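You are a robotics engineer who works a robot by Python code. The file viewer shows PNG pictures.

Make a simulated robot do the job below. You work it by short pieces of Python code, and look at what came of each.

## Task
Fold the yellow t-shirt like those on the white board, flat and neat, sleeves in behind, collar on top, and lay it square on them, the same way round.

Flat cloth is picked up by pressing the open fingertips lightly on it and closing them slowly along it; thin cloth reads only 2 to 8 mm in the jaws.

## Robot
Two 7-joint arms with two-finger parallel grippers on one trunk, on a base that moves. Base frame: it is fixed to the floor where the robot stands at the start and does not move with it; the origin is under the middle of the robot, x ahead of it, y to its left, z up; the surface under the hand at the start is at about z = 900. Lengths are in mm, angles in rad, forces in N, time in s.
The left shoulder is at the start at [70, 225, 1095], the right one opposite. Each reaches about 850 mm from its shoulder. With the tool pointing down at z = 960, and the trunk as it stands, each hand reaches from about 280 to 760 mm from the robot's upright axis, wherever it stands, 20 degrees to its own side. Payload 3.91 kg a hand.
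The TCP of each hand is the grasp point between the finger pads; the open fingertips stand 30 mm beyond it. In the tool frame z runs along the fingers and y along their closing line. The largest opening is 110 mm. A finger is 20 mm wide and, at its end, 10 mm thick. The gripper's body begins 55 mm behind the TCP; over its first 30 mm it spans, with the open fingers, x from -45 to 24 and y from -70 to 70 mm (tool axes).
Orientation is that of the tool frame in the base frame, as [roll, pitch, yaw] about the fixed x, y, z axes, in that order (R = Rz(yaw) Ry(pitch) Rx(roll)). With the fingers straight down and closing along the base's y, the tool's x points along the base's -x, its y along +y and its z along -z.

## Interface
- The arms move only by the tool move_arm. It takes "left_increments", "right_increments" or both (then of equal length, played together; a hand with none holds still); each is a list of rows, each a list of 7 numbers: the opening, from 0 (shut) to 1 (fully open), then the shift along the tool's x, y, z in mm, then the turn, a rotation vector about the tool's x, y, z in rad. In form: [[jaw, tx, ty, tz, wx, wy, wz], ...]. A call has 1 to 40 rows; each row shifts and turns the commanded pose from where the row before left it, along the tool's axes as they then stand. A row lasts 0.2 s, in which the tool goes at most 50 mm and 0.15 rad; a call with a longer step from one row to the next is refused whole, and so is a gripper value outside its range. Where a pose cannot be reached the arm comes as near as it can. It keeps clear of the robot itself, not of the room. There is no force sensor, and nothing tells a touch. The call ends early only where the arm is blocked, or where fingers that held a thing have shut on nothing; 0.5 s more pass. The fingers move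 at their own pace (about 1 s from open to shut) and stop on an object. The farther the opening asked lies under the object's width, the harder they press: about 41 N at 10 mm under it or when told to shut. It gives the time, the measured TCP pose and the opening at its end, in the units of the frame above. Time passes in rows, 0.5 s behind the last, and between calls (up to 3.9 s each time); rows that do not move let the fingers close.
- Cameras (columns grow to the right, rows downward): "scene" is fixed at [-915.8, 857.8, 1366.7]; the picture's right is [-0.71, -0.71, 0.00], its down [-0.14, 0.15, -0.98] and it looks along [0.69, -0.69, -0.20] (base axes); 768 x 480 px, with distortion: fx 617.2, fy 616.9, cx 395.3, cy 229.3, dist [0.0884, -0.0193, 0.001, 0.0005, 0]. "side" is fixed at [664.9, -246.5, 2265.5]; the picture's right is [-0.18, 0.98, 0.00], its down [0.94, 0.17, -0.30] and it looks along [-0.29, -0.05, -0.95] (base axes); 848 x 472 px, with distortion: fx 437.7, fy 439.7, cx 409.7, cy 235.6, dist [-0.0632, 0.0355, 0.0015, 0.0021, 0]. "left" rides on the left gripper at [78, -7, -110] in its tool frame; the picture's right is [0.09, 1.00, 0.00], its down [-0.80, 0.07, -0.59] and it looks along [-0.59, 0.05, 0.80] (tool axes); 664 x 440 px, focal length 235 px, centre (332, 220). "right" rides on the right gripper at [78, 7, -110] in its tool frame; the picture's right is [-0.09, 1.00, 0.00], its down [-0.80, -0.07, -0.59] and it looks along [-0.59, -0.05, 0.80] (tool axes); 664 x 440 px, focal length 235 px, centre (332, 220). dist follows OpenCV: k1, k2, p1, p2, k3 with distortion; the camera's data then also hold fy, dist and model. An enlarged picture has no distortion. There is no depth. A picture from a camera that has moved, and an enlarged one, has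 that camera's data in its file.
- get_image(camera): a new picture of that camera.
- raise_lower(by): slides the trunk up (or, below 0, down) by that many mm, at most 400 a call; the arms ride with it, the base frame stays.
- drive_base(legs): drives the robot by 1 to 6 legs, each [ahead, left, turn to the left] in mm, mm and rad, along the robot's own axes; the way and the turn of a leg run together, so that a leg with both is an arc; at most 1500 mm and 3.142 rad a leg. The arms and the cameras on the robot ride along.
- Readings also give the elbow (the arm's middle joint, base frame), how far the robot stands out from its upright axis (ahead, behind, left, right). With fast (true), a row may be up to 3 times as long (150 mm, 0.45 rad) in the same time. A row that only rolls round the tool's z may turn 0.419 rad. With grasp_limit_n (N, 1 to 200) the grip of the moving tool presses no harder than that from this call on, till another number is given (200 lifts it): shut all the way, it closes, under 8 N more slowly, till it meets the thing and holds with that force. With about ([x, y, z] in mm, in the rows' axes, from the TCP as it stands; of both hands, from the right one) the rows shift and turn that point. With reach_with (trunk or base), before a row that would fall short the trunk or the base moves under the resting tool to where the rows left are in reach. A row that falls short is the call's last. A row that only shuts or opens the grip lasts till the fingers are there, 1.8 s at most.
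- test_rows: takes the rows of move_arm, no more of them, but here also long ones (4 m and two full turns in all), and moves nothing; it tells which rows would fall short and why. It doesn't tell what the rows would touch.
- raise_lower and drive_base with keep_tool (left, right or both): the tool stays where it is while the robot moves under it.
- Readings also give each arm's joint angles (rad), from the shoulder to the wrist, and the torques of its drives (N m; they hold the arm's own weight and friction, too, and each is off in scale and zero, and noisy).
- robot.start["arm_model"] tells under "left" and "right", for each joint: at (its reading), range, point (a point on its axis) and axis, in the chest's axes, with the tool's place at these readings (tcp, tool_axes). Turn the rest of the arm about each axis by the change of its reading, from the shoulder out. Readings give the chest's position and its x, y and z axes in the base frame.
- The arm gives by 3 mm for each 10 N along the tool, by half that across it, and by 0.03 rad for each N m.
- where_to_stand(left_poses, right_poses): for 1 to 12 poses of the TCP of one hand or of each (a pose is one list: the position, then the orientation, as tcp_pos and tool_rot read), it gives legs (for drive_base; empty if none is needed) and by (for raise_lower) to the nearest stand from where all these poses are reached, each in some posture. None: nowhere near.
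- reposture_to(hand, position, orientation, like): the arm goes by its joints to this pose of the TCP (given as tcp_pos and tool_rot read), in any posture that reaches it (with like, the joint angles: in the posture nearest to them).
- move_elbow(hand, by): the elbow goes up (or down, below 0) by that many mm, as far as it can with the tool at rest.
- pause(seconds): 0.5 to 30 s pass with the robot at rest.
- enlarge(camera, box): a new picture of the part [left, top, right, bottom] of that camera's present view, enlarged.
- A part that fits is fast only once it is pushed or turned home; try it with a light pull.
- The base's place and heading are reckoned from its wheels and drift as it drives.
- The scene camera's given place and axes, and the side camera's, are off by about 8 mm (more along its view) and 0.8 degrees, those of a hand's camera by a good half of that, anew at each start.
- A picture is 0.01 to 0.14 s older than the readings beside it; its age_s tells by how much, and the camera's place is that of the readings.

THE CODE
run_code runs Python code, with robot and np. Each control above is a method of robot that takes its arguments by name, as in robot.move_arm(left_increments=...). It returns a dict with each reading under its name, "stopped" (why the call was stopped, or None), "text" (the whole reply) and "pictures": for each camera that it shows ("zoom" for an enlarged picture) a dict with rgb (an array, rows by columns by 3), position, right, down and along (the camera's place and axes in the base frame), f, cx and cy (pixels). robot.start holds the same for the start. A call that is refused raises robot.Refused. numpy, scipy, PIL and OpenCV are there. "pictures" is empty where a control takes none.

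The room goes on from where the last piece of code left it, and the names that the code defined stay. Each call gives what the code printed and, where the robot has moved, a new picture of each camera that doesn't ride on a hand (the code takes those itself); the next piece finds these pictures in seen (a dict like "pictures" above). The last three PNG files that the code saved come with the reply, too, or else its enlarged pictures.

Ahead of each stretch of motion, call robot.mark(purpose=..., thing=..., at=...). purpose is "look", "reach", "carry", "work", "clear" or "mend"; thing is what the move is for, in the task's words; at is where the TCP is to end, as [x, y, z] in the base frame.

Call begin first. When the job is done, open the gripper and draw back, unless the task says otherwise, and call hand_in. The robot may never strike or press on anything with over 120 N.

Request:
begin()

```text
The code runs in /workdir/runs/start0.
t: 0.0
left_tcp_pos: [205.5, 230.5, 1218.4]
left_tool_rot: [-3.135, -0.002, 3.14]
left_gripper_width: 110.0
left_joint angles: [0.62, 2.56, 0.084, 2.124, 1.173, 2.011, -1.574]
left_joint torques: [0.17, 4.16, 2.69, -6.89, -0.07, 0.1, 0.1]
left_elbow: [-60.0, 388.0, 1311.0]
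right_tcp_pos: [305.3, 40.1, 1241.9]
right_tool_rot: [-3.142, 0.0, -3.142]
right_gripper_width: 110.0
right_joint angles: [2.866, 0.072, -2.231, 1.407, 1.398, 1.836, -0.864]
right_joint torques: [9.7, 6.09, 1.96, -6.7, -0.08, -0.09, -0.11]
right_elbow: [164.0, -231.0, 1380.0]
trunk travel left (down, up): [-590.0, 350.0]
robot x, y, heading: [0.5, 1.8, 0.002]
stands out: [410.0, 260.0, 460.0, 300.0]
chest position: [2.0, 1.4, 1094.6]
chest axes: [[1.0, 0.0, -0.0018], [0.0, 1.0, -0.0013], [0.0018, 0.0013, 1.0]]
at 0 s; pictures: scene, side
```

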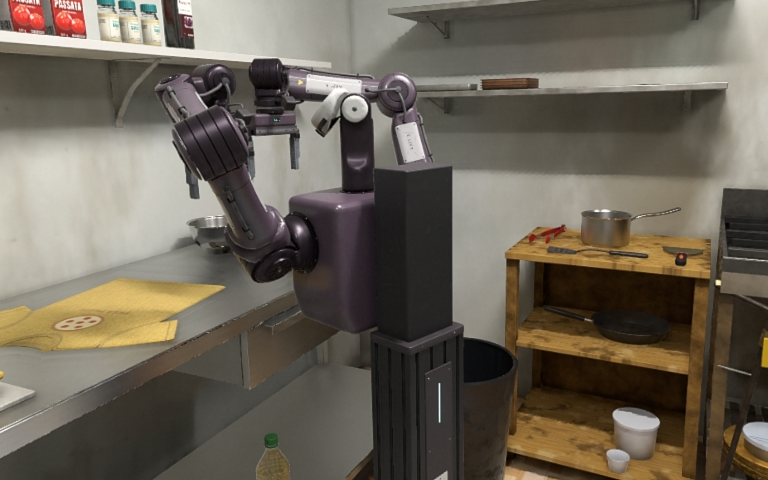

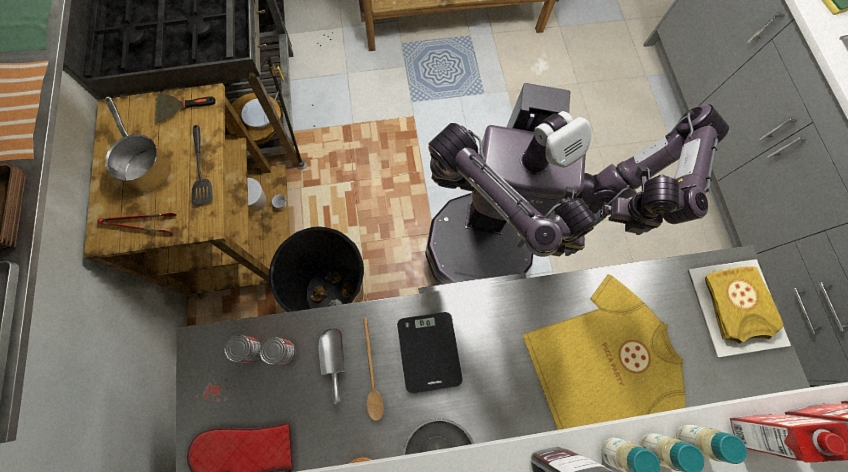

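```python
import cv2, numpy as np
from PIL import Image
def save(p,name): Image.fromarray(np.asarray(p['rgb']).astype(np.uint8)).save(name)
z1=robot.enlarge(camera='side',box=[500,240,720,460])['pictures']['zoom']; save(z1,'z1.png')
z2=robot.enlarge(camera='side',box=[675,245,805,370])['pictures']['zoom']; save(z2,'z2.png')
z3=robot.enlarge(camera='scene',box=[0,250,260,430])['pictures']['zoom']; save(z3,'z3.png')
for z in (z1,z2,z3): print({k:(v if k!='rgb' else v.shape) for k,v in z.items()})
print(robot.start.keys()); print(robot.start['arm_model'])
print({k:(v if k!='rgb' else v.shape) for k,v in robot.start['pictures']['side'].items()})
```

```text
{'position': array([ 664.9, -246.5, 2265.5]), 'right': array([-0.1819,  0.9833,  0.    ]), 'down': array([ 0.9385,  0.1736, -0.2984]), 'along': array([-0.2935, -0.0543, -0.9544]), 'f': 928.9, 'cx': -8.3, 'cy': -8.8, 'age_s': 0.048, 'rgb': (475, 848, 3)}
{'position': array([ 664.9, -246.5, 2265.5]), 'right': array([-0.1819,  0.9833,  0.    ]), 'down': array([ 0.9385,  0.1736, -0.2984]), 'along': array([-0.2935, -0.0543, -0.9544]), 'f': 1633.5, 'cx': -833.1, 'cy': -33.9, 'age_s': 0.048, 'rgb': (475, 848, 3)}
{'position': array([-915.8,  857.8, 1366.7]), 'right': array([-0.7085, -0.7058,  0.    ]), 'down': array([-0.1446,  0.1451, -0.9788]), 'along': array([ 0.6908, -0.6934, -0.2049]), 'f': 1663.0, 'cx': 1067.6, 'cy': -53.7, 'age_s': 0.026, 'rgb': (480, 768, 3)}
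dict_keys(['stopped', 'text', 't', 'left_tcp_pos', 'left_tool_rot', 'left_gripper_width', 'left_joint angles', 'left_joint torques', 'left_elbow', 'right_tcp_pos', 'right_tool_rot', 'right_gripper_width', 'right_joint angles', 'right_joint torques', 'right_elbow', 'trunk travel left (down, up)', 'robot x, y, heading', 'stands out', 'chest position', 'chest axes', 'pictures', 'arm_model'])
{'left': {'at': [0.61959, 2.56005, 0.08395, 2.12319, 1.17286, 2.00992, -1.57376], 'range': [[-1.15192, 2.96706], [-0.40143, 2.56563], [-2.56563, 2.56563], [0.03491, 2.51327], [-1.46608, 1.46608], [-2.00713, 2.00713], [-3.00197, 3.00197]], 'point': [[68.0, 153.6, 0.5], [68.0, 223.6, 0.6], [24.2, 273.0, 61.8], [-62.3, 386.7, 217.0], [200.5, 296.1, 283.1], [200.5, 228.4, 315.4], [200.7, 228.1, 260.4]], 'axis': [[0.0, -1.0, -0.0013], [0.8131, -0.0007, 0.5821], [0.4865, -0.5485, -0.6801], [0.3869, 0.8332, -0.3952], [0.003, -0.4297, -0.903], [1.0, 0.0019, 0.0024], [-0.0024, 0.005, 1.0]], 'slides': [False, False, False, False, False, False, False], 'tcp': [201.0, 227.4, 125.4], 'tool_axes': [[-1.0, 0.0012, -0.0024], [0.0012, 1.0, -0.005], [0.0024, -0.005, -1.0]]}, 'right': {'at': [2.86566, 0.07226, -2.23036, 1.40639, 1.39818, 1.83591, -0.86446], 'range': [[-1.15192, 2.96706], [-0.40143, 2.56563], [-2.56563, 2.56563], [0.03491, 2.51327], [-1.46608, 1.46608], [-2.00713, 2.00713], [-3.00197, 3.00197]], 'point': [[68.0, -156.4, 0.1], [68.0, -226.4, 0.0], [92.3, -233.0, 86.4], [161.1, -232.7, 285.8], [347.2, -18.5, 319.0], [300.2, 36.5, 338.7], [300.3, 36.7, 283.7]], 'axis': [[0.0, -1.0, -0.0013], [0.9627, 0.0003, -0.2707], [0.27, -0.0734, 0.9601], [-0.7488, 0.6108, 0.2573], [0.1673, -0.2015, 0.9651], [-0.7604, -0.6494, -0.0038], [0.003, 0.0023, -1.0]], 'slides': [False, False, False, False, False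, False, False], 'tcp': [300.7, 37.0, 148.7], 'tool_axes': [[-1.0, -0.0006, -0.003], [-0.0006, 1.0, 0.0023], [0.003, 0.0023, -1.0]]}}
{'position': array([ 664.9, -246.5, 2265.5]), 'right': array([-0.1819,  0.9833,  0.    ]), 'down': array([ 0.9385,  0.1736, -0.2984]), 'along': array([-0.2935, -0.0543, -0.9544]), 'f': 437.7, 'cx': 409.7, 'cy': 235.6, 'fy': 439.7, 'dist': array([-0.0632,  0.0355,  0.0015,  0.0021,  0.    ]), 'model': 'radial', 'age_s': 0.048, 'rgb': (472, 848, 3)}
at 0 s; pictures: z1.png, z2.png, z3.png
```

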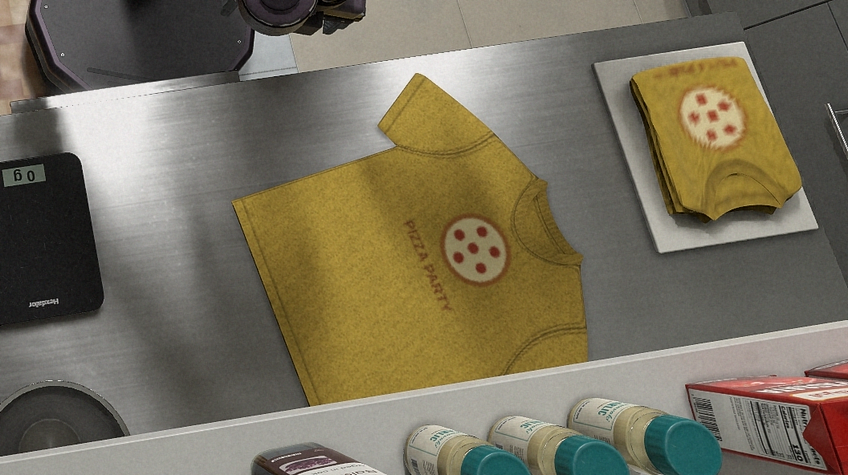

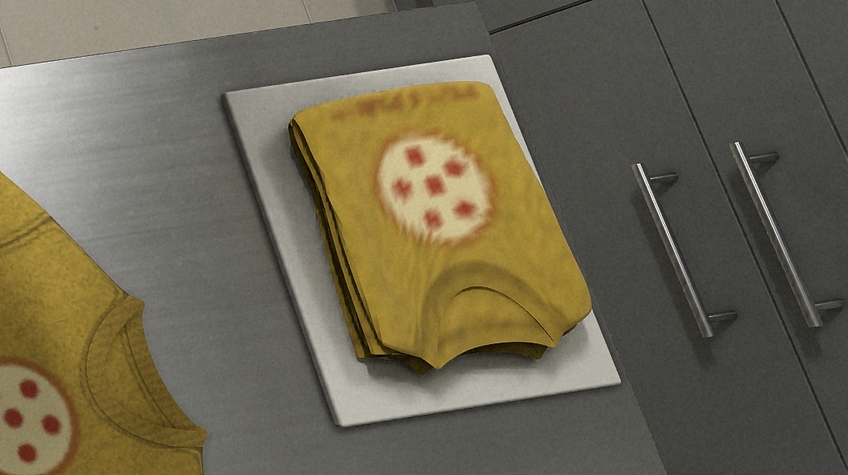

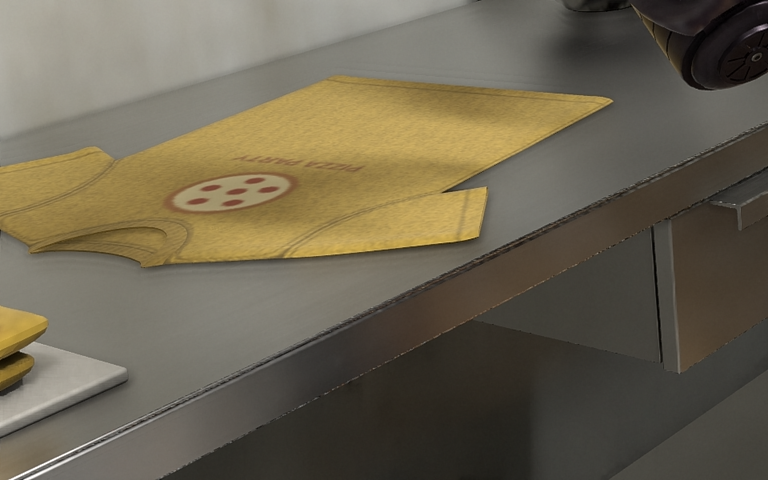

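```python
from scipy.spatial.transform import Rotation as Rot
def ray(p,u,v):
    if 'dist' in p and p.get('dist') is not None:
        K=np.array([[p['f'],0,p['cx']],[0,p.get('fy',p['f']),p['cy']],[0,0,1]])
        x,y=cv2.undistortPoints(np.array([[[u,v]]],float),K,np.array(p['dist']))[0,0]
    else: x,y=(u-p['cx'])/p['f'],(v-p['cy'])/p['f']
    d=np.array(p['along'])+x*np.array(p['right'])+y*np.array(p['down'])
    return np.array(p['position'],float),d/np.linalg.norm(d)
def onz(p,u,v,z):
    o,d=ray(p,u,v); return o+d*(z-o[2])/d[2]
def proj(p,P):
    P=np.atleast_2d(np.array(P,float))-np.array(p['position'])
    c=np.stack([P@np.array(p['right']),P@np.array(p['down']),P@np.array(p['along'])],1)
    x=c[:,0]/c[:,2];y=c[:,1]/c[:,2]
    if 'dist' in p and p.get('dist') is not None:
        k1,k2,p1,p2,k3=p['dist'];r2=x*x+y*y;g=1+k1*r2+k2*r2**2+k3*r2**3
        x,y=x*g+2*p1*x*y+p2*(r2+2*x*x),y*g+p1*(r2+2*y*y)+2*p2*x*y
    uv=np.stack([p['f']*x+p['cx'],p.get('fy',p['f'])*y+p['cy']],1)
    uv[c[:,2]<=1]=-1e4
    return uv
def tri(*obs):
    A=np.zeros((3,3));b=np.zeros(3);R=[]
    for p,u,v in obs:
        o,d=ray(p,u,v);M=np.eye(3)-np.outer(d,d);A+=M;b+=M@o;R.append((o,M))
    X=np.linalg.solve(A,b);return X,[round(float(np.linalg.norm(M@(X-o))),1) for o,M in R]
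def ortho(p,z,xr,yr,s=1.0,name=None,grid=50):
    # picture: up = +x, left = +y
    xs=np.arange(xr[1],xr[0],-1/s);ys=np.arange(yr[1],yr[0],-1/s)
    X,Y=np.meshgrid(xs,ys,indexing='ij')
    uv=proj(p,np.stack([X.ravel(),Y.ravel(),np.full(X.size,z)],1)).astype(np.float32)
    im=cv2.remap(np.asarray(p['rgb']).astype(np.uint8),uv[:,0].reshape(X.shape),uv[:,1].reshape(X.shape),cv2.INTER_CUBIC)
    if grid:
        o=im.copy()
        for x in range(int(np.ceil(xr[0]/grid))*grid,xr[1],grid):
            r=int((xr[1]-x)*s);cv2.line(o,(0,r),(o.shape[1],r),(0,255,255),1);cv2.putText(im,str(x),(2,r-2),0,0.4,(0,255,255),1)
        for y in range(int(np.ceil(yr[0]/grid))*grid,yr[1],grid):
            c=int((yr[1]-y)*s);cv2.line(o,(c,0),(c,o.shape[0]),(0,255,255),1);cv2.putText(im,str(y),(c+2,12),0,0.4,(0,255,255),1)
        im=cv2.addWeighted(im,0.8,o,0.2,0)
    if name: Image.fromarray(im).save(name)
    return im
L0=robot.get_image(camera='left')['pictures']['left']; R0=robot.get_image(camera='right')['pictures']['right']
Image.fromarray(np.vstack([L0['rgb'],R0['rgb']])).save('h.png')
zs=robot.enlarge(camera='side',box=[480,230,820,460])['pictures']['zoom']
ortho(zs,900,(250,900),(-100,750),1.3,'o.png')
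print('hem near',tri((z1,233,202),(z3,613,100)))
print('sleeve out',tri((z1,419,72),(z3,479,237)))
print('sleeve in',tri((z1,378,125),(z3,487,186)))
print('collar near',tri((z1,546,182),(z3,143,266)))
print('collar far',tri((z1,584,260),(z3,30,250)))
print('board',tri((z2,223,94),(z3,127,369)))
```

```text
hem near (array([491.48823063,  74.41155178, 890.47796224]), [3.0, 3.0])
sleeve out (array([248.88459291, 329.84868866, 890.17484544]), [3.4, 3.4])
sleeve in (array([342.31750577, 274.82156202, 892.68600655]), [1.3, 1.3])
collar near (array([380.18640313, 524.11402408, 885.3915548 ]), [1.3, 1.3])
collar far (array([480.85396934, 575.48527707, 884.71861768]), [4.1, 4.1])
board (array([190.23184785, 588.77736065, 891.42735283]), [0.9, 0.9])
at 0 s; pictures: h.png, o.png
```

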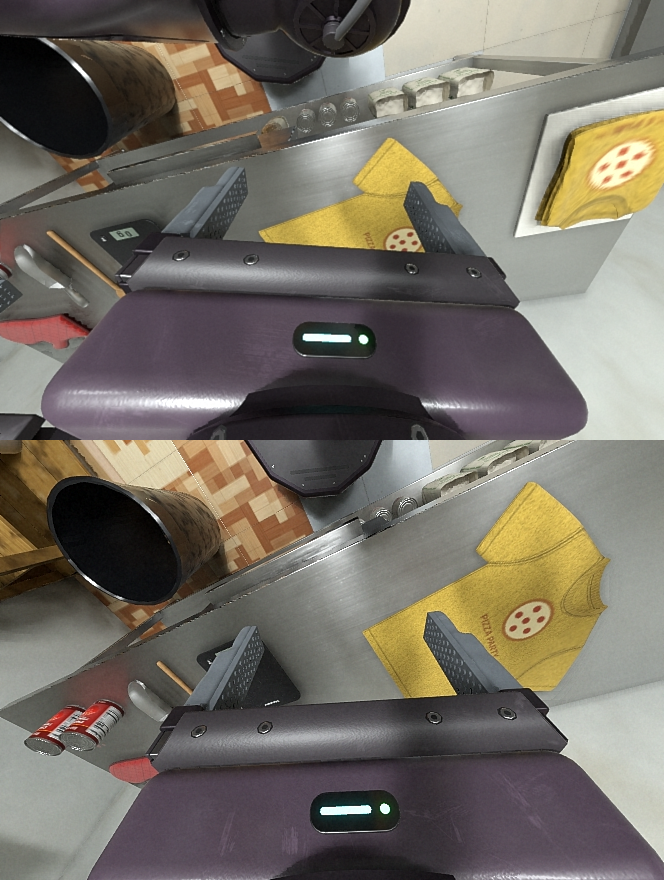

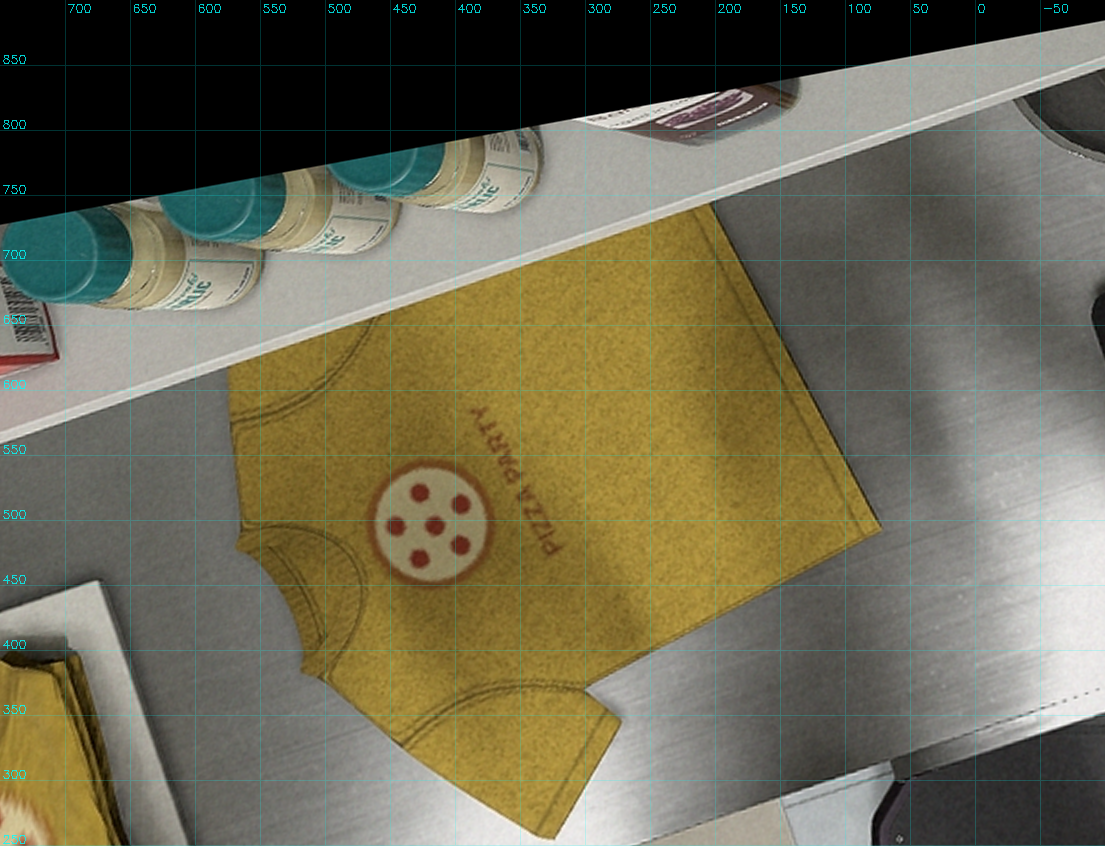

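```python
zl=robot.enlarge(camera='left',box=[490,70,664,250])['pictures']['zoom']; save(zl,'z1.png')
zr=robot.enlarge(camera='right',box=[350,30,630,270])['pictures']['zoom']; save(zr,'z2.png')
zl2=robot.enlarge(camera='left',box=[240,110,480,270])['pictures']['zoom']; save(zl2,'z3.png')
for z in (zl,zr,zl2): print({k:(v if k!='rgb' else v.shape) for k,v in z.items()})
```

```text
{'position': array([ 127.4,  224.4, 1328.1]), 'right': array([-0.0859,  0.9963, -0.0074]), 'down': array([0.8018, 0.0736, 0.5931]), 'along': array([ 0.5914,  0.0451, -0.8051]), 'f': 573.7, 'cx': -147.6, 'cy': 366.7, 'age_s': 0.026, 'rgb': (440, 664, 3)}
{'position': array([ 227. ,   46.3, 1352.3]), 'right': array([ 8.810e-02,  9.961e-01, -2.000e-04]), 'down': array([ 0.8011, -0.0707,  0.5943]), 'along': array([ 0.592 , -0.0526, -0.8043]), 'f': 430.3, 'cx': 55.3, 'cy': 348.3, 'age_s': 0.046, 'rgb': (440, 664, 3)}
{'position': array([ 127.4,  224.4, 1328.1]), 'right': array([-0.0859,  0.9963, -0.0074]), 'down': array([0.8018, 0.0736, 0.5931]), 'along': array([ 0.5914,  0.0451, -0.8051]), 'f': 645.5, 'cx': 255.0, 'cy': 302.5, 'age_s': 0.026, 'rgb': (440, 664, 3)}
at 0 s; pictures: z1.png, z2.png, z3.png
```

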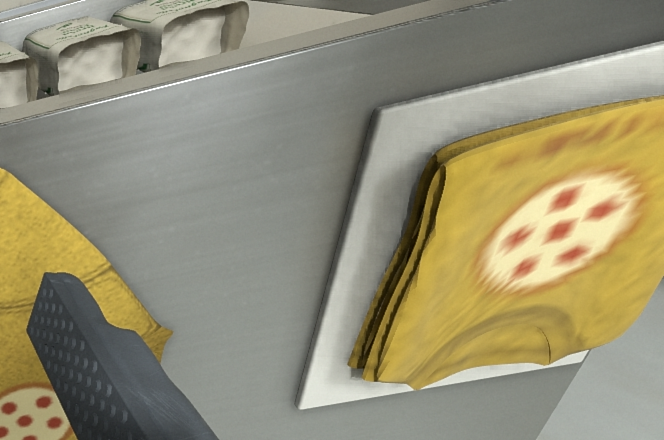

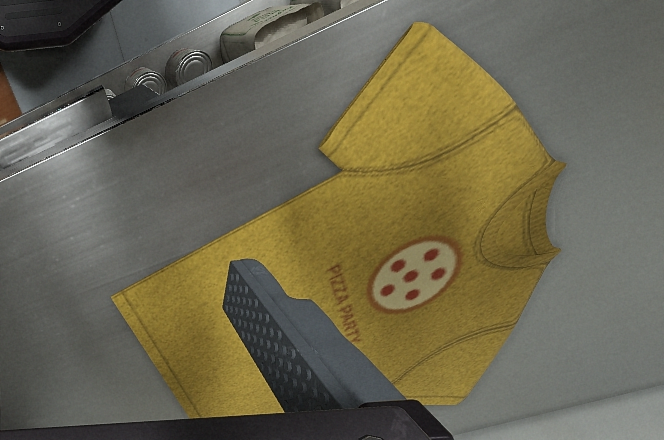

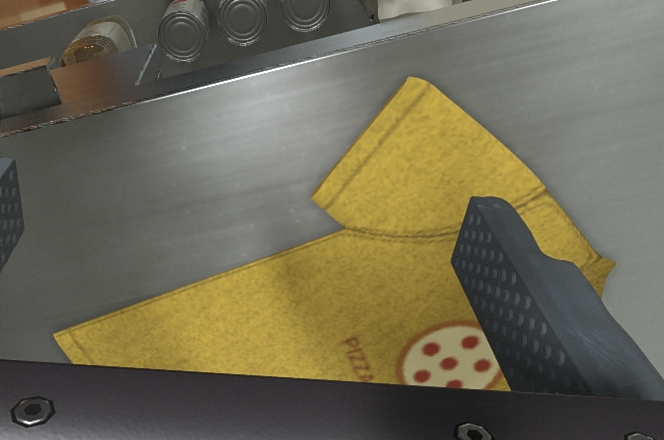

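```python
pts={
'hem_near':[(z1,233,202),(z3,613,100),(zr,111,296),(zl2,53,334)],
'slv_out':[(z1,419,72),(z3,479,237),(zr,420,22),(zl2,414,76)],
'slv_in':[(z1,378,125),(z3,487,186),(zr,319,148),(zl2,312,199)],
'armpit':[(z1,397,147),(zr,342,173),(zl2,344,229)],
'col_near':[(z1,546,182),(z3,143,266),(zr,567,166),(zl2,616,263),(zl,173,331)],
'col_far':[(z1,584,260),(z3,30,250),(zr,561,250)],
'logo':[(z1,475,250),(z3,235,192),(zr,412,276),(zl2,449,363)],
'board_nr':[(z2,223,94),(z3,127,369),(zl,376,110)],
'board_fr':[(z2,338,426),(zl,298,408)],
'slogo':[(z2,435,185),(zl,560,231)],
'scol':[(z2,438,370),(zl,417,390)],
}
for k,o in pts.items():
    X,r=tri(*o); print(k,X.round(1),r)
    hand=[q for q in o if q[0] is zr or q[0] is zl or q[0] is zl2]
    print('    at 900:',[onz(*q,900).round(0)[:2].tolist() for q in o])
a=ortho(zr,900,(150,900),(-50,750),1.0); b=ortho(L0,900,(50,800),(100,1000),1.0)
Image.fromarray(a).save('o1.png');Image.fromarray(b).save('o2.png')
ortho(z3,900,(150,900),(-50,750),1.0,'o3.png')
```

```text
hem_near [491.3  79.6 893.9] [3.8, 8.0, 11.1, 4.3]
    at 900: [[494.0, 75.0], [461.0, 88.0], [488.0, 90.0], [491.0, 79.0]]
slv_out [248.  336.3 896.8] [6.6, 10.5, 13.9, 2.1]
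    at 900: [[253.0, 329.0], [222.0, 339.0], [248.0, 351.0], [249.0, 336.0]]
slv_in [341.2 281.1 898.2] [7.1, 7.8, 11.8, 3.2]
    at 900: [[345.0, 273.0], [322.0, 283.0], [341.0, 293.0], [344.0, 282.0]]
armpit [367.9 311.1 900.6] [8.9, 10.0, 1.9]
    at 900: [[372.0, 303.0], [367.0, 323.0], [367.0, 310.0]]
col_near [378.8 528.9 894.9] [8.2, 10.2, 13.8, 1.9, 1.3]
    at 900: [[384.0, 517.0], [339.0, 534.0], [380.0, 544.0], [378.0, 527.0], [377.0, 527.0]]
col_far [475.7 580.  892.4] [8.0, 10.1, 13.8]
    at 900: [[484.0, 571.0], [430.0, 582.0], [474.0, 592.0]]
logo [493.2 426.8 894.4] [6.1, 10.2, 13.0, 3.0]
    at 900: [[498.0, 419.0], [452.0, 432.0], [492.0, 439.0], [492.0, 425.0]]
board_nr [189.4 590.5 893.4] [2.2, 2.8, 4.3]
    at 900: [[193.0, 584.0], [169.0, 593.0], [189.0, 591.0]]
board_fr [452.8 679.5 898.3] [4.4, 4.4]
    at 900: [[455.0, 673.0], [452.0, 684.0]]
slogo [249.8 735.2 936.8] [3.1, 3.1]
    at 900: [[241.0, 759.0], [260.0, 788.0]]
scol [399.2 736.3 931.2] [4.1, 4.1]
    at 900: [[395.0, 755.0], [420.0, 783.0]]
at 0 s; pictures: o1.png, o2.png, o3.png
```

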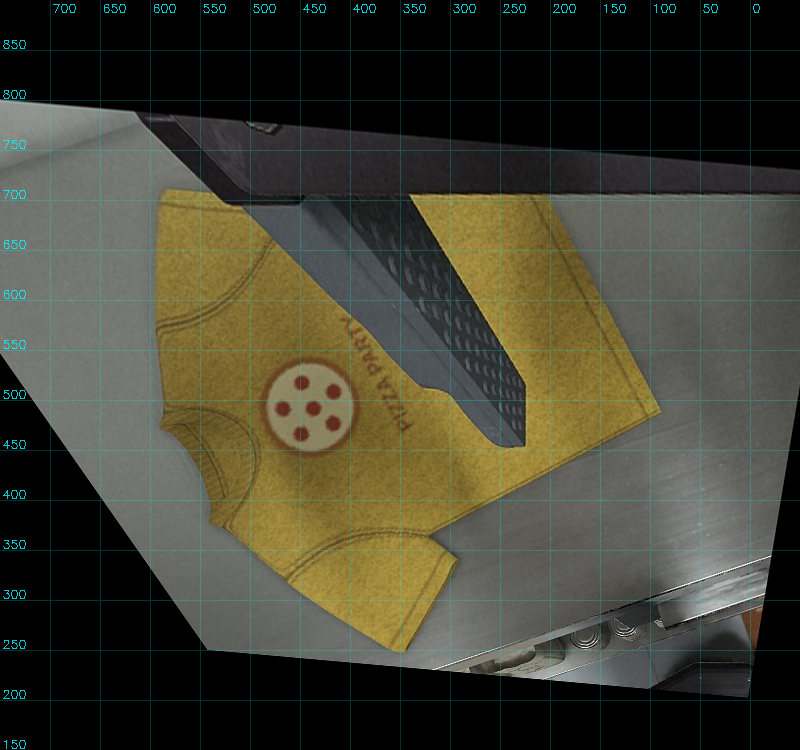

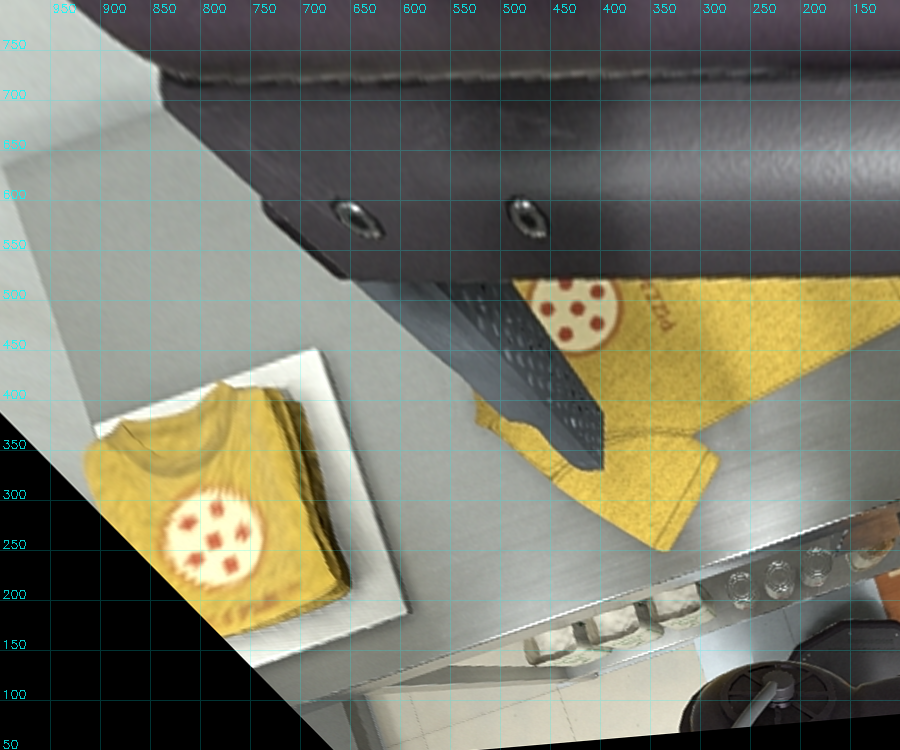

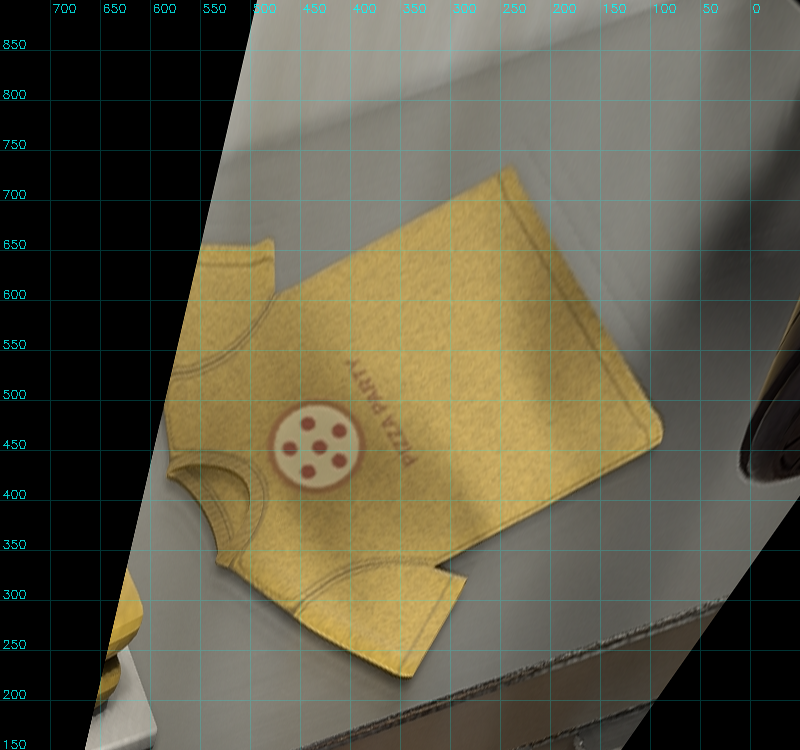

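```python
S0=robot.start['pictures']['side']; C0=robot.start['pictures']['scene']
zs1=robot.enlarge(camera='side',box=[500,370,848,472])['pictures']['zoom']; save(zs1,'z1.png')
zc1=robot.enlarge(camera='scene',box=[0,0,380,140])['pictures']['zoom']; save(zc1,'z2.png')
zst=robot.enlarge(camera='side',box=[695,255,795,355])['pictures']['zoom']
zc2=robot.enlarge(camera='scene',box=[0,330,128,420])['pictures']['zoom']
a=ortho(zst,935,(120,460),(590,900),2.2,grid=50)
im=np.zeros((max(a.shape[0],480),a.shape[1]+768,3),np.uint8); im[:a.shape[0],:a.shape[1]]=a; im[:480,a.shape[1]:]=zc2['rgb']
Image.fromarray(im).save('z3.png')
```

```text
at 0 s; pictures: z1.png, z2.png, z3.png
```

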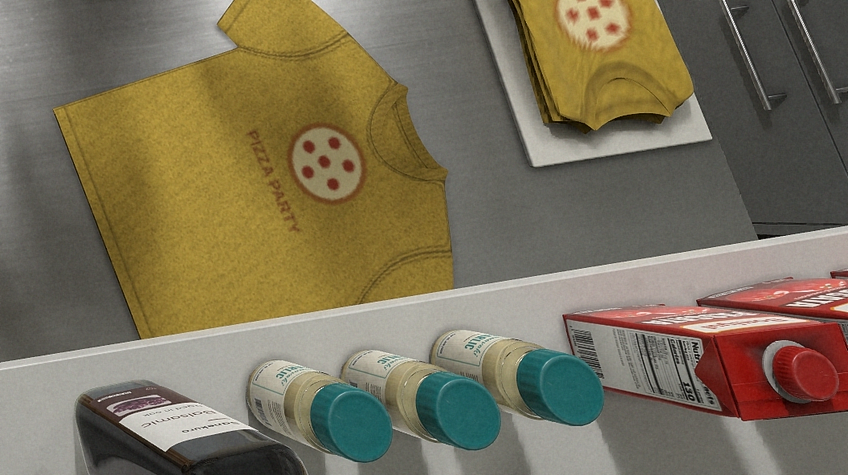

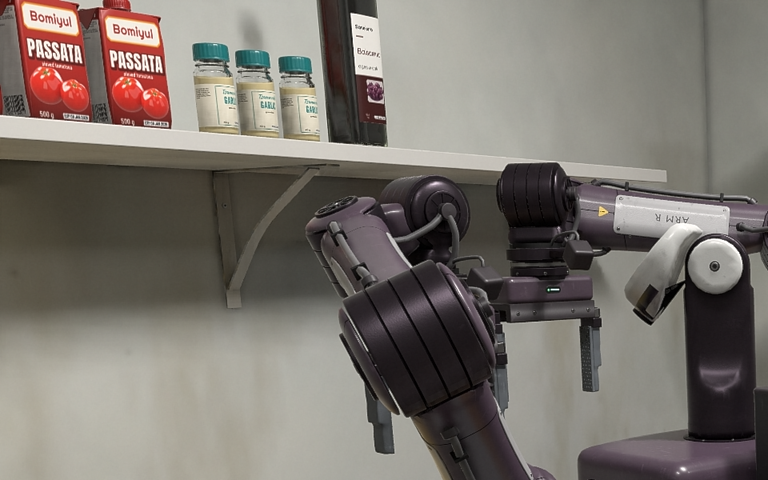

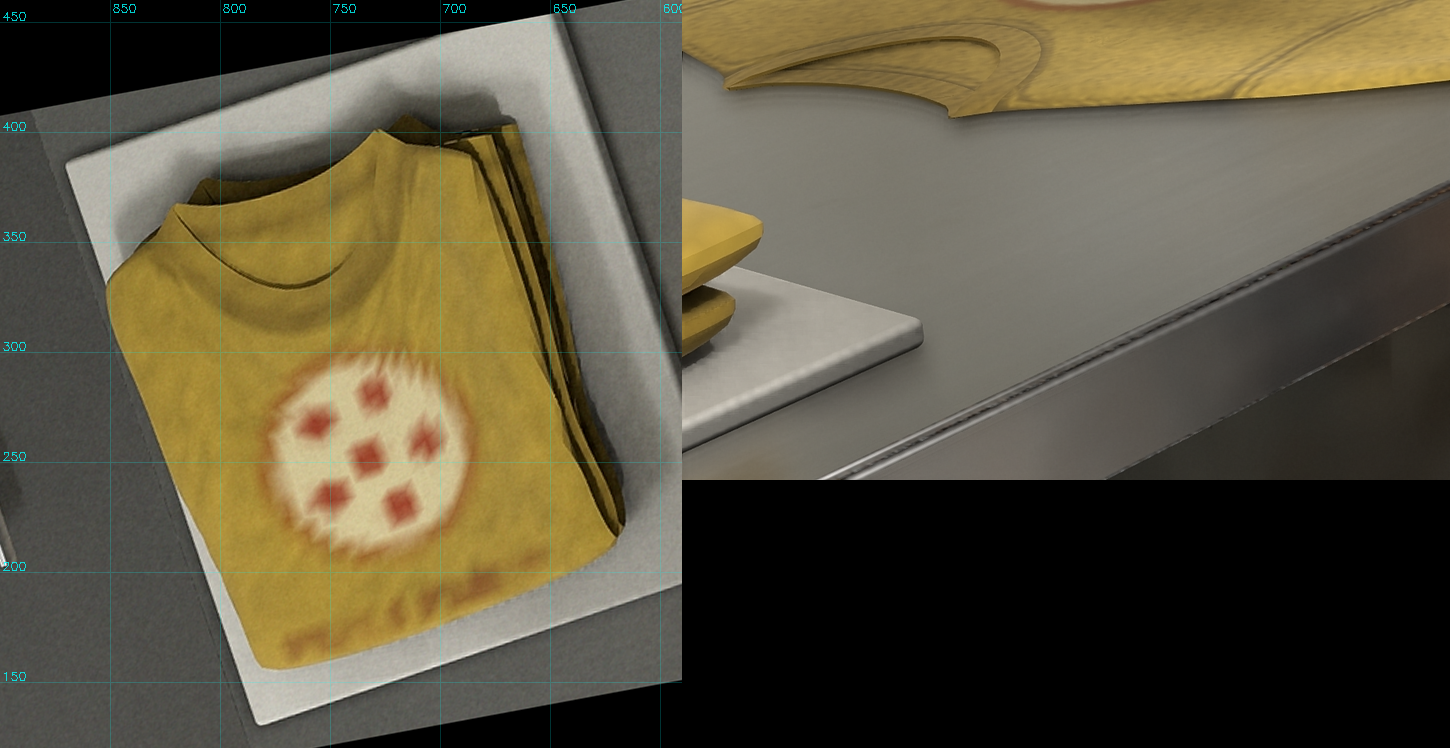

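```python
from scipy.optimize import least_squares
def corr(p,c,Rt=None):
    # c: 6-vector (mm, rad) in the camera's own axes
    B=np.stack([p['right'],p['down'],p['along']],1).astype(float)
    U,_,Vt=np.linalg.svd(B);B=U@Vt
    B2=B@Rot.from_rotvec(c[3:]).as_matrix()
    q=dict(p);q['position']=np.array(p['position'])+B@c[:3];q['right'],q['down'],q['along']=B2.T
    return q
cam_of={id(z1):'side',id(z2):'side',id(z3):'scene',id(zr):'right',id(zl):'left',id(zl2):'left',id(zs1):'side',id(zc1):'scene',id(zc2):'scene',id(zst):'side',id(S0):'side',id(C0):'scene',id(L0):'left',id(R0):'right'}
pts.update({
'cap1':[(zs1,569,387),(zc1,210,44)],'cap2':[(zs1,464,413),(zc1,253,51)],'cap3':[(zs1,357,425),(zc1,295,57)],
'pcap':[(zs1,810,375),(zc1,116,-2)],
'sh_near':[(z1,495,135),(z3,285,256),(zr,517,105),(zl2,546,189)],
})
pts.pop('pcap')
flat=['hem_near','slv_out','slv_in','armpit','col_near','col_far','logo','sh_near']
cams=['side','scene','left','right'];sig={'side':(6,0.010),'scene':(6,0.010),'left':(3,0.006),'right':(3,0.006)}
def BA(pts,flat,zs_prior=None):
    names=list(pts);X0=np.array([tri(*pts[k])[0] for k in names])
    def res(v):
        C={c:v[6*i:6*i+6] for i,c in enumerate(cams)};zt=v[24];X=v[25:].reshape(-1,3);r=[]
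        for c in cams: r+=list(C[c][:3]/sig[c][0])+list(C[c][3:]/sig[c][1])
        for k,x in zip(names,X):
            for p,u,w in pts[k]:
                r+=list((proj(corr(p,C[cam_of[id(p)]]),x)[0]-[u,w])/1.5)
            if k in flat: r.append((x[2]-zt)/1.5)
        if zs_prior: r.append((zt-zs_prior[0])/zs_prior[1])
        return np.array(r)
    s=least_squares(res,np.r_[np.zeros(24),897,X0.ravel()],loss='soft_l1',x_scale='jac')
    cov=np.linalg.inv(s.jac.T@s.jac)
    return {c:s.x[6*i:6*i+6] for i,c in enumerate(cams)},s.x[24],dict(zip(names,s.x[25:].reshape(-1,3))),np.sqrt(cov[24,24]),s.cost
CC,zt,PX,sz,cost=BA(pts,flat)
print(zt,sz,cost)
for c in cams: print(c,CC[c].round(4))
for k in PX: print(k,PX[k].round(1))
def cp(p,c=None): return corr(p,CC[c or cam_of[id(p)]])
def plane(p,a,b):
    o,d1=ray(p,*a);_,d2=ray(p,*b);n=np.cross(d1,d2);n/=np.linalg.norm(n);return n,n@o
def line2(A,B,ys):
    for y in ys:
        print(np.linalg.solve(np.array([A[0],B[0],[0,1,0]]),[A[1],B[1],y]).round(1))
print('shelf'); line2(plane(cp(zs1),(0,364),(848,227)),plane(cp(zc1),(0,116),(665,171)),[-300,200,700])
print('edge',onz(cp(z1),0,116,zt-4),onz(cp(z2),0,68,zt-4),onz(cp(z2),478,2,zt-4))
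print('wall',onz(cp(z3),0,139,zt-4),onz(cp(z3),480,3,zt-4),onz(cp(zr),450,431,zt-4),onz(cp(zr),664,385,zt-4))
print('hem far',onz(cp(z3),336,75,zt),'far sleeve',onz(cp(z3),96,147,zt),onz(cp(zr),458,404,zt),'far armpit',onz(cp(z3),116,160,zt))
```

```text
899.6031821578158 4.084057154682025 16.400289315482645
side [ 3.0372e+00 -6.1660e-01 -1.3970e+00  1.2000e-03  5.3000e-03 -3.1000e-03]
scene [-1.7087e+00  1.1161e+00  9.7920e-01 -6.0000e-04 -5.0000e-03  1.7200e-02]
left [ 1.7749  0.7368 -0.8075  0.0033  0.0062  0.0051]
right [-3.8681e+00 -6.8610e-01  9.0440e-01 -2.8000e-03 -3.7000e-03 -4.1000e-03]
hem_near [489.1  84.8 899.2]
slv_out [247.7 341.3 899.9]
slv_in [341.3 286.1 901.2]
armpit [366.2 315.1 899.5]
col_near [377.9 534.  899. ]
col_far [474.4 583.8 899.4]
logo [492.1 431.1 899.4]
board_nr [187.7 597.3 903.1]
board_fr [449.2 686.  904.9]
slogo [246.9 743.2 942.4]
scol [395.9 743.1 937.7]
cap1 [ 681.3  224.  1607.5]
cap2 [ 706.1  163.9 1607.9]
cap3 [ 723.6  103.9 1607.8]
sh_near [319.5 456.1 899.6]
shelf
[ 815.5 -300.  1501.8]
[ 645.   200.  1502.2]
[ 474.5  700.  1502.6]
edge [ 427.95908089 -266.68476538  895.60318216] [196.71286524 411.41524279 895.60318216] [ 58.66566508 823.41411066 895.60318216]
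wall [818.04699689 525.42644832 895.60318216] [985.20074162 -20.15247602 895.60318216] [770.50585107 597.59370806 895.60318216] [697.50816195 850.30334944 895.60318216]
hem far [782.35619754 233.39759331 899.60318216] far sleeve [710.1009356  474.74696315 899.60318216] [708.01605104 578.47252986 899.60318216] far armpit [656.44267679 473.60499409 899.60318216]
at 0 s; pictures: none, as the robot has not moved
```

```python
AM=robot.start['arm_model']
def fk(h,q,full=False):
    m=AM[h];R=np.eye(3);t=np.zeros(3);P=[];A=[]
    for i in range(7):
        a=np.array(m['axis'][i]);a=a/np.linalg.norm(a);p=np.array(m['point'][i])
        P.append(R@p+t);A.append(R@a)
        Ri=Rot.from_rotvec(a*(q[i]-m['at'][i])).as_matrix()
        t=R@(p-Ri@p)+t;R=R@Ri
    T=np.array(m['tool_axes']).T;U,_,Vt=np.linalg.svd(T);T=U@Vt
    out=(R@np.array(m['tcp'])+t,R@T)
    return out+(np.array(P),np.array(A)) if full else out
def ik(h,p,R,q0,w=0.02):
    rg=np.array(AM[h]['range']);q0=np.clip(q0,rg[:,0]+1e-3,rg[:,1]-1e-3)
    def f(q):
        a,b=fk(h,q);return np.r_[(a-p)/10,Rot.from_matrix(b@R.T).as_rotvec()*30,w*(q-q0),0.15*((q-rg.mean(1))/(np.ptp(rg,axis=1)/2))**4]
    s=least_squares(f,q0,bounds=(rg[:,0],rg[:,1]));a,b,P,A=fk(h,s.x,True)
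    return s.x,np.linalg.norm(a-p),np.linalg.norm(Rot.from_matrix(b@R.T).as_rotvec()),P[3]
TH=np.radians(18.7);Dv=np.array([np.cos(TH),np.sin(TH),0]);Sv=np.array([-np.sin(TH),np.cos(TH),0]);RC=np.stack([Dv,Sv,[0,0,1]],1)
def W(d,s,z): return RC@np.array([d,s,z],float)
def Cf(P): return np.array(P)@RC
def toolR(xdeg,lean=0,leandeg=0):
    # counter frame; tool x heading xdeg; fingertips point 'lean' deg off the vertical toward heading leandeg
    a=np.radians(xdeg);x=np.array([np.cos(a),np.sin(a),0]);z=np.array([0,0,-1.]);R=np.stack([x,np.cross(z,x),z],1)
    b=np.radians(leandeg);h=np.array([np.cos(b),np.sin(b),0]);ax=np.cross(z,h)
    return Rot.from_rotvec(ax*np.radians(lean)).as_matrix()@R
for dz in (0,120,220):
  print('trunk',dz)
  for h,xd,seq in (('left',99,[(504,342,925,0,0),(600,342,1115,0,0),(400,342,935,45,0),(570,342,925,0,0),(415,342,1085,0,0),(590,342,935,40,180)]),
                 ('right',279,[(565,-46,925,0,0),(600,-46,1115,0,0),(400,-46,935,45,0),(570,-46,925,0,0),(415,-46,1085,0,0),(590,-46,935,40,180)])):
    q=np.array(AM[h]['at'])
    for d,s,z,ln,ld in seq:
        q,e,er,el=ik(h,np.array([d,s-150,z-1094.6-dz]),toolR(xd,ln,ld),q)
        print(h,(d,s,z,ln),q.round(2),round(e,1),round(er,3),(el+[0,150,1094.6+dz]).round(0))
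```

```text
trunk 0
left (504, 342, 925, 0) [-1.09  2.57  0.52  1.01  1.47  2.01 -3.  ] 103.5 0.514 [ 303.  528. 1200.]
left (600, 342, 1115, 0) [-0.83  2.57  0.55  0.98  1.47  2.01 -3.  ] 89.9 0.353 [ 269.  528. 1257.]
left (400, 342, 935, 45) [-0.66  2.57  0.43  1.17  1.47  2.01 -3.  ] 238.5 0.977 [ 239.  530. 1287.]
left (570, 342, 925, 0) [-1.15  2.57  0.58  0.89  1.47  2.01 -3.  ] 107.9 0.501 [ 310.  528. 1185.]
left (415, 342, 1085, 0) [-0.44  2.57  0.4   1.51  1.47  2.01 -2.79] 72.5 0.316 [ 193.  530. 1319.]
left (590, 342, 935, 40) [-1.15  2.57  0.54  1.11  1.31  2.01 -3.  ] 107.7 0.321 [ 310.  528. 1185.]
right (565, -46, 925, 0) [ 1.79  0.14 -2.57  0.51  1.47  2.01 -3.  ] 78.4 0.392 [ 363. -107. 1145.]
right (600, -46, 1115, 0) [ 2.19  0.22 -2.57  0.74  1.47  2.01 -3.  ] 51.6 0.246 [ 317. -132. 1253.]
right (400, -46, 935, 45) [ 2.24  0.15 -2.57  0.87  1.47  2.01 -3.  ] 250.4 0.929 [ 313. -111. 1266.]
right (570, -46, 925, 0) [ 1.79  0.13 -2.57  0.49  1.47  2.01 -3.  ] 76.7 0.391 [ 363. -105. 1142.]
right (415, -46, 1085, 0) [ 2.55  0.41 -2.57  1.4   1.47  2.01 -2.96] 85.4 0.273 [ 237. -186. 1318.]
right (590, -46, 935, 40) [ 1.84  0.29 -2.57  0.88  1.47  2.01 -3.  ] 72.4 0.265 [ 353. -151. 1157.]
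trunk 120
left (504, 342, 925, 0) [-1.15  2.57  0.46  1.02  1.47  2.01 -3.  ] 171.2 0.583 [ 309.  529. 1304.]
left (600, 342, 1115, 0) [-1.05  2.57  0.58  0.9   1.47  2.01 -3.  ] 100.6 0.441 [ 300.  528. 1329.]
left (400, 342, 935, 45) [-1.15  2.57  0.55  0.85  1.47  2.01 -3.  ] 256.5 1.164 [ 310.  528. 1305.]
left (570, 342, 925, 0) [-1.15  2.57  0.48  0.96  1.47  2.01 -3.  ] 189.6 0.54 [ 310.  529. 1304.]
left (415, 342, 1085, 0) [-0.77  2.57  0.4   1.35  1.47  2.01 -2.91] 115.2 0.49 [ 258.  530. 1387.]
left (590, 342, 935, 40) [-1.15  2.57  0.41  1.15  1.43  2.01 -3.  ] 179.6 0.252 [ 309.  530. 1303.]
right (565, -46, 925, 0) [ 1.39  0.01 -2.57  0.06  1.47  2.01 -3.  ] 80.1 0.491 [ 361.  -69. 1146.]
right (600, -46, 1115, 0) [ 1.93  0.16 -2.57  0.56  1.47  2.01 -3.  ] 61.8 0.329 [ 353. -113. 1303.]
right (400, -46, 935, 45) [ 1.48 -0.03 -2.57  0.03  1.47  2.01 -3.  ] 252.6 1.04 [ 365.  -55. 1171.]
right (570, -46, 925, 0) [ 1.39  0.01 -2.57  0.05  1.47  2.01 -3.  ] 78.2 0.49 [ 360.  -69. 1145.]
right (415, -46, 1085, 0) [ 2.22  0.33 -2.57  1.2   1.47  2.01 -3.  ] 123.7 0.442 [ 306. -165. 1375.]
right (590, -46, 935, 40) [ 1.57  0.21 -2.57  0.64  1.47  2.01 -3.  ] 75.2 0.282 [ 364. -127. 1199.]
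trunk 220
left (504, 342, 925, 0) [-1.15  2.57  0.39  1.06  1.47  2.01 -3.  ] 249.4 0.629 [ 309.  531. 1403.]
left (600, 342, 1115, 0) [-1.15  2.57  0.56  0.89  1.47  2.01 -3.  ] 139.6 0.495 [ 310.  528. 1405.]
left (400, 342, 935, 45) [-1.15  2.57  0.46  0.92  1.47  2.01 -3.  ] 306.0 1.238 [ 309.  529. 1404.]
left (570, 342, 925, 0) [-1.15  2.57  0.41  1.01  1.47  2.01 -3.  ] 268.0 0.584 [ 309.  530. 1403.]
left (415, 342, 1085, 0) [-1.14  2.57  0.47  1.1   1.47  2.01 -3.  ] 136.8 0.623 [ 308.  529. 1408.]
left (590, 342, 935, 40) [-1.15  2.57  0.33  1.18  1.47  2.01 -3.  ] 255.2 0.218 [ 309.  531. 1402.]
right (565, -46, 925, 0) [ 1.26  0.02 -2.57  0.03  1.47  2.01 -3.  ] 86.3 0.575 [ 349.  -70. 1208.]
right (600, -46, 1115, 0) [ 1.65  0.08 -2.57  0.3   1.47  2.01 -3.  ] 69.8 0.411 [ 368.  -90. 1323.]
right (400, -46, 935, 45) [ 1.32 -0.01 -2.57  0.03  1.47  2.01 -3.  ] 220.4 1.193 [ 355.  -63. 1225.]
right (570, -46, 925, 0) [ 1.26  0.02 -2.57  0.03  1.47  2.01 -3.  ] 87.0 0.574 [ 349.  -71. 1209.]
right (415, -46, 1085, 0) [ 1.85  0.22 -2.57  0.88  1.47  2.01 -3.  ] 143.9 0.557 [ 356. -132. 1381.]
right (590, -46, 935, 40) [ 1.34  0.13 -2.57  0.4   1.47  2.01 -3.  ] 92.1 0.333 [ 356. -105. 1232.]
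at 0 s; pictures: none, as the robot has not moved
```

```python
def rv(a,t):
    K=np.array([[0,-a[2],a[1]],[a[2],0,-a[0]],[-a[1],a[0],0]]);return np.eye(3)+np.sin(t)*K+(1-np.cos(t))*K@K
MM={}
for h in AM:
    m=AM[h];T=np.array(m['tool_axes']).T;U,_,Vt=np.linalg.svd(T)
    ax=np.array(m['axis']);ax/=np.linalg.norm(ax,axis=1)[:,None]
    MM[h]=(ax,np.array(m['point']),np.array(m['at']),np.array(m['tcp']),U@Vt,np.array(m['range']))
def fk(h,q):
    ax,pt,at,tcp,T,rg=MM[h];R=np.eye(3);t=np.zeros(3);P=np.zeros((7,3));A=np.zeros((7,3))
    for i in range(7):
        P[i]=R@pt[i]+t;A[i]=R@ax[i];Ri=rv(ax[i],q[i]-at[i]);t=R@(pt[i]-Ri@pt[i])+t;R=R@Ri
    return R@tcp+t,R@T,P,A
def ik(h,p,R,q0,it=60,null=0.1):
    rg=MM[h][5];q=np.clip(np.array(q0,float),rg[:,0],rg[:,1]);mid=rg.mean(1);hw=np.ptp(rg,axis=1)/2
    for k in range(it):
        a,b,P,A=fk(h,q);e=np.r_[(p-a)/300,Rot.from_matrix(R@b.T).as_rotvec()]
        J=np.vstack([np.cross(A,a-P).T/300,A.T]);Ji=J.T@np.linalg.inv(J@J.T+1e-3*np.eye(6))
        dq=Ji@e
        if k<it-8: dq+=(np.eye(7)-Ji@J)@(-null*((q-mid)/hw)**5*3)
        q=np.clip(q+dq*min(1,0.4/(np.abs(dq).max()+1e-9)),rg[:,0],rg[:,1])
    a,b,P,A=fk(h,q)
    return q,np.linalg.norm(a-p),np.linalg.norm(Rot.from_matrix(b@R.T).as_rotvec()),P[3]
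def margin(h,q): rg=MM[h][5];return np.minimum(q-rg[:,0],rg[:,1]-q).min()
rng=np.random.default_rng(0)
def allik(h,p,R,n=25):
    rg=MM[h][5];out=[]
    for i in range(n):
        q,e,er,el=ik(h,p,R,rng.uniform(rg[:,0],rg[:,1]))
        if e<2 and er<0.01 and not any(np.abs(q-o[0]).max()<0.5 for o in out): out.append((q,el))
    return out
for dz in (0,150,300):
  for h,xd,P in (('left',99,(504,342,925)),('right',279,(565,-46,925))):
    for q,el in allik(h,np.array(P)-[0,150,1094.6+dz],toolR(xd)):
        print(dz,h,q.round(2),round(margin(h,q),2),(el+[0,150,1094.6+dz]).round(0))
print(fk('left',np.zeros(7))[:3]);print(fk('left',np.zeros(7))[3].round(2))
```

```text
0 left [ 2.19  0.6  -2.15  1.69 -1.31  0.48  1.16] 0.15 [ 284.  528. 1237.]
0 right [ 2.12  0.44 -2.19  1.37 -1.32  0.55  0.69] 0.15 [ 312. -190. 1229.]
150 left [ 1.98  0.51 -2.38  1.67 -0.95  0.3   1.26] 0.19 [ 320.  509. 1340.]
150 right [ 0.49 -0.05 -0.01  1.49 -0.1  -1.98 -1.6 ] 0.03 [227. -60. 990.]
150 right [ 1.7   0.5  -2.    1.29 -1.25  0.21  0.65] 0.21 [ 339. -204. 1272.]
300 left [ 0.21  0.   -0.18  1.44  0.47 -1.66 -1.71] 0.35 [ 151.  370. 1106.]
300 left [ 1.22  0.58 -1.72  1.3  -1.16 -0.18  0.86] 0.3 [ 313.  521. 1304.]
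300 left [ 0.22 -0.04  0.05  1.43 -0.54 -1.66 -0.92] 0.35 [ 153.  364. 1107.]
300 right [ 1.24  0.4  -1.71  0.93 -1.18 -0.08  0.38] 0.29 [ 336. -175. 1301.]
300 right [ 0.45  0.01  0.02  1.12 -0.6  -1.58 -1.15] 0.41 [ 217.  -80. 1134.]
300 right [ 0.41 -0.03 -0.07  1.18  0.07 -1.59 -1.72] 0.38 [ 206.  -67. 1127.]
(array([  69.37751648,  224.59210802, -849.4608692 ]), array([[-9.99998438e-01, -4.77532066e-05,  1.76711240e-03],
       [-4.55297658e-05,  9.99999207e-01,  1.25825279e-03],
       [-1.76717108e-03,  1.25817036e-03, -9.99997647e-01]]), array([[ 6.80000000e+01,  1.53600000e+02,  5.00000000e-01],
       [ 6.80052263e+01,  2.23600002e+02,  5.98327052e-01],
       [ 6.81370673e+01,  2.23683094e+02, -8.94250905e+01],
       [ 8.85060759e+01,  2.24015244e+02, -2.99382165e+02],
       [ 6.90354758e+01,  2.24300875e+02, -5.84447463e+02],
       [ 6.90902741e+01,  2.24445748e+02, -6.59457836e+02],
       [ 6.91625164e+01,  2.24447076e+02, -7.14458970e+02]]))
[[ 0. -1. -0.]
 [ 1.  0.  0.]
 [-0. -0.  1.]
 [ 0. -1. -0.]
 [ 1.  0.  0.]
 [ 0. -1. -0.]
 [-0. -0.  1.]]
at 0 s; pictures: none, as the robot has not moved
```

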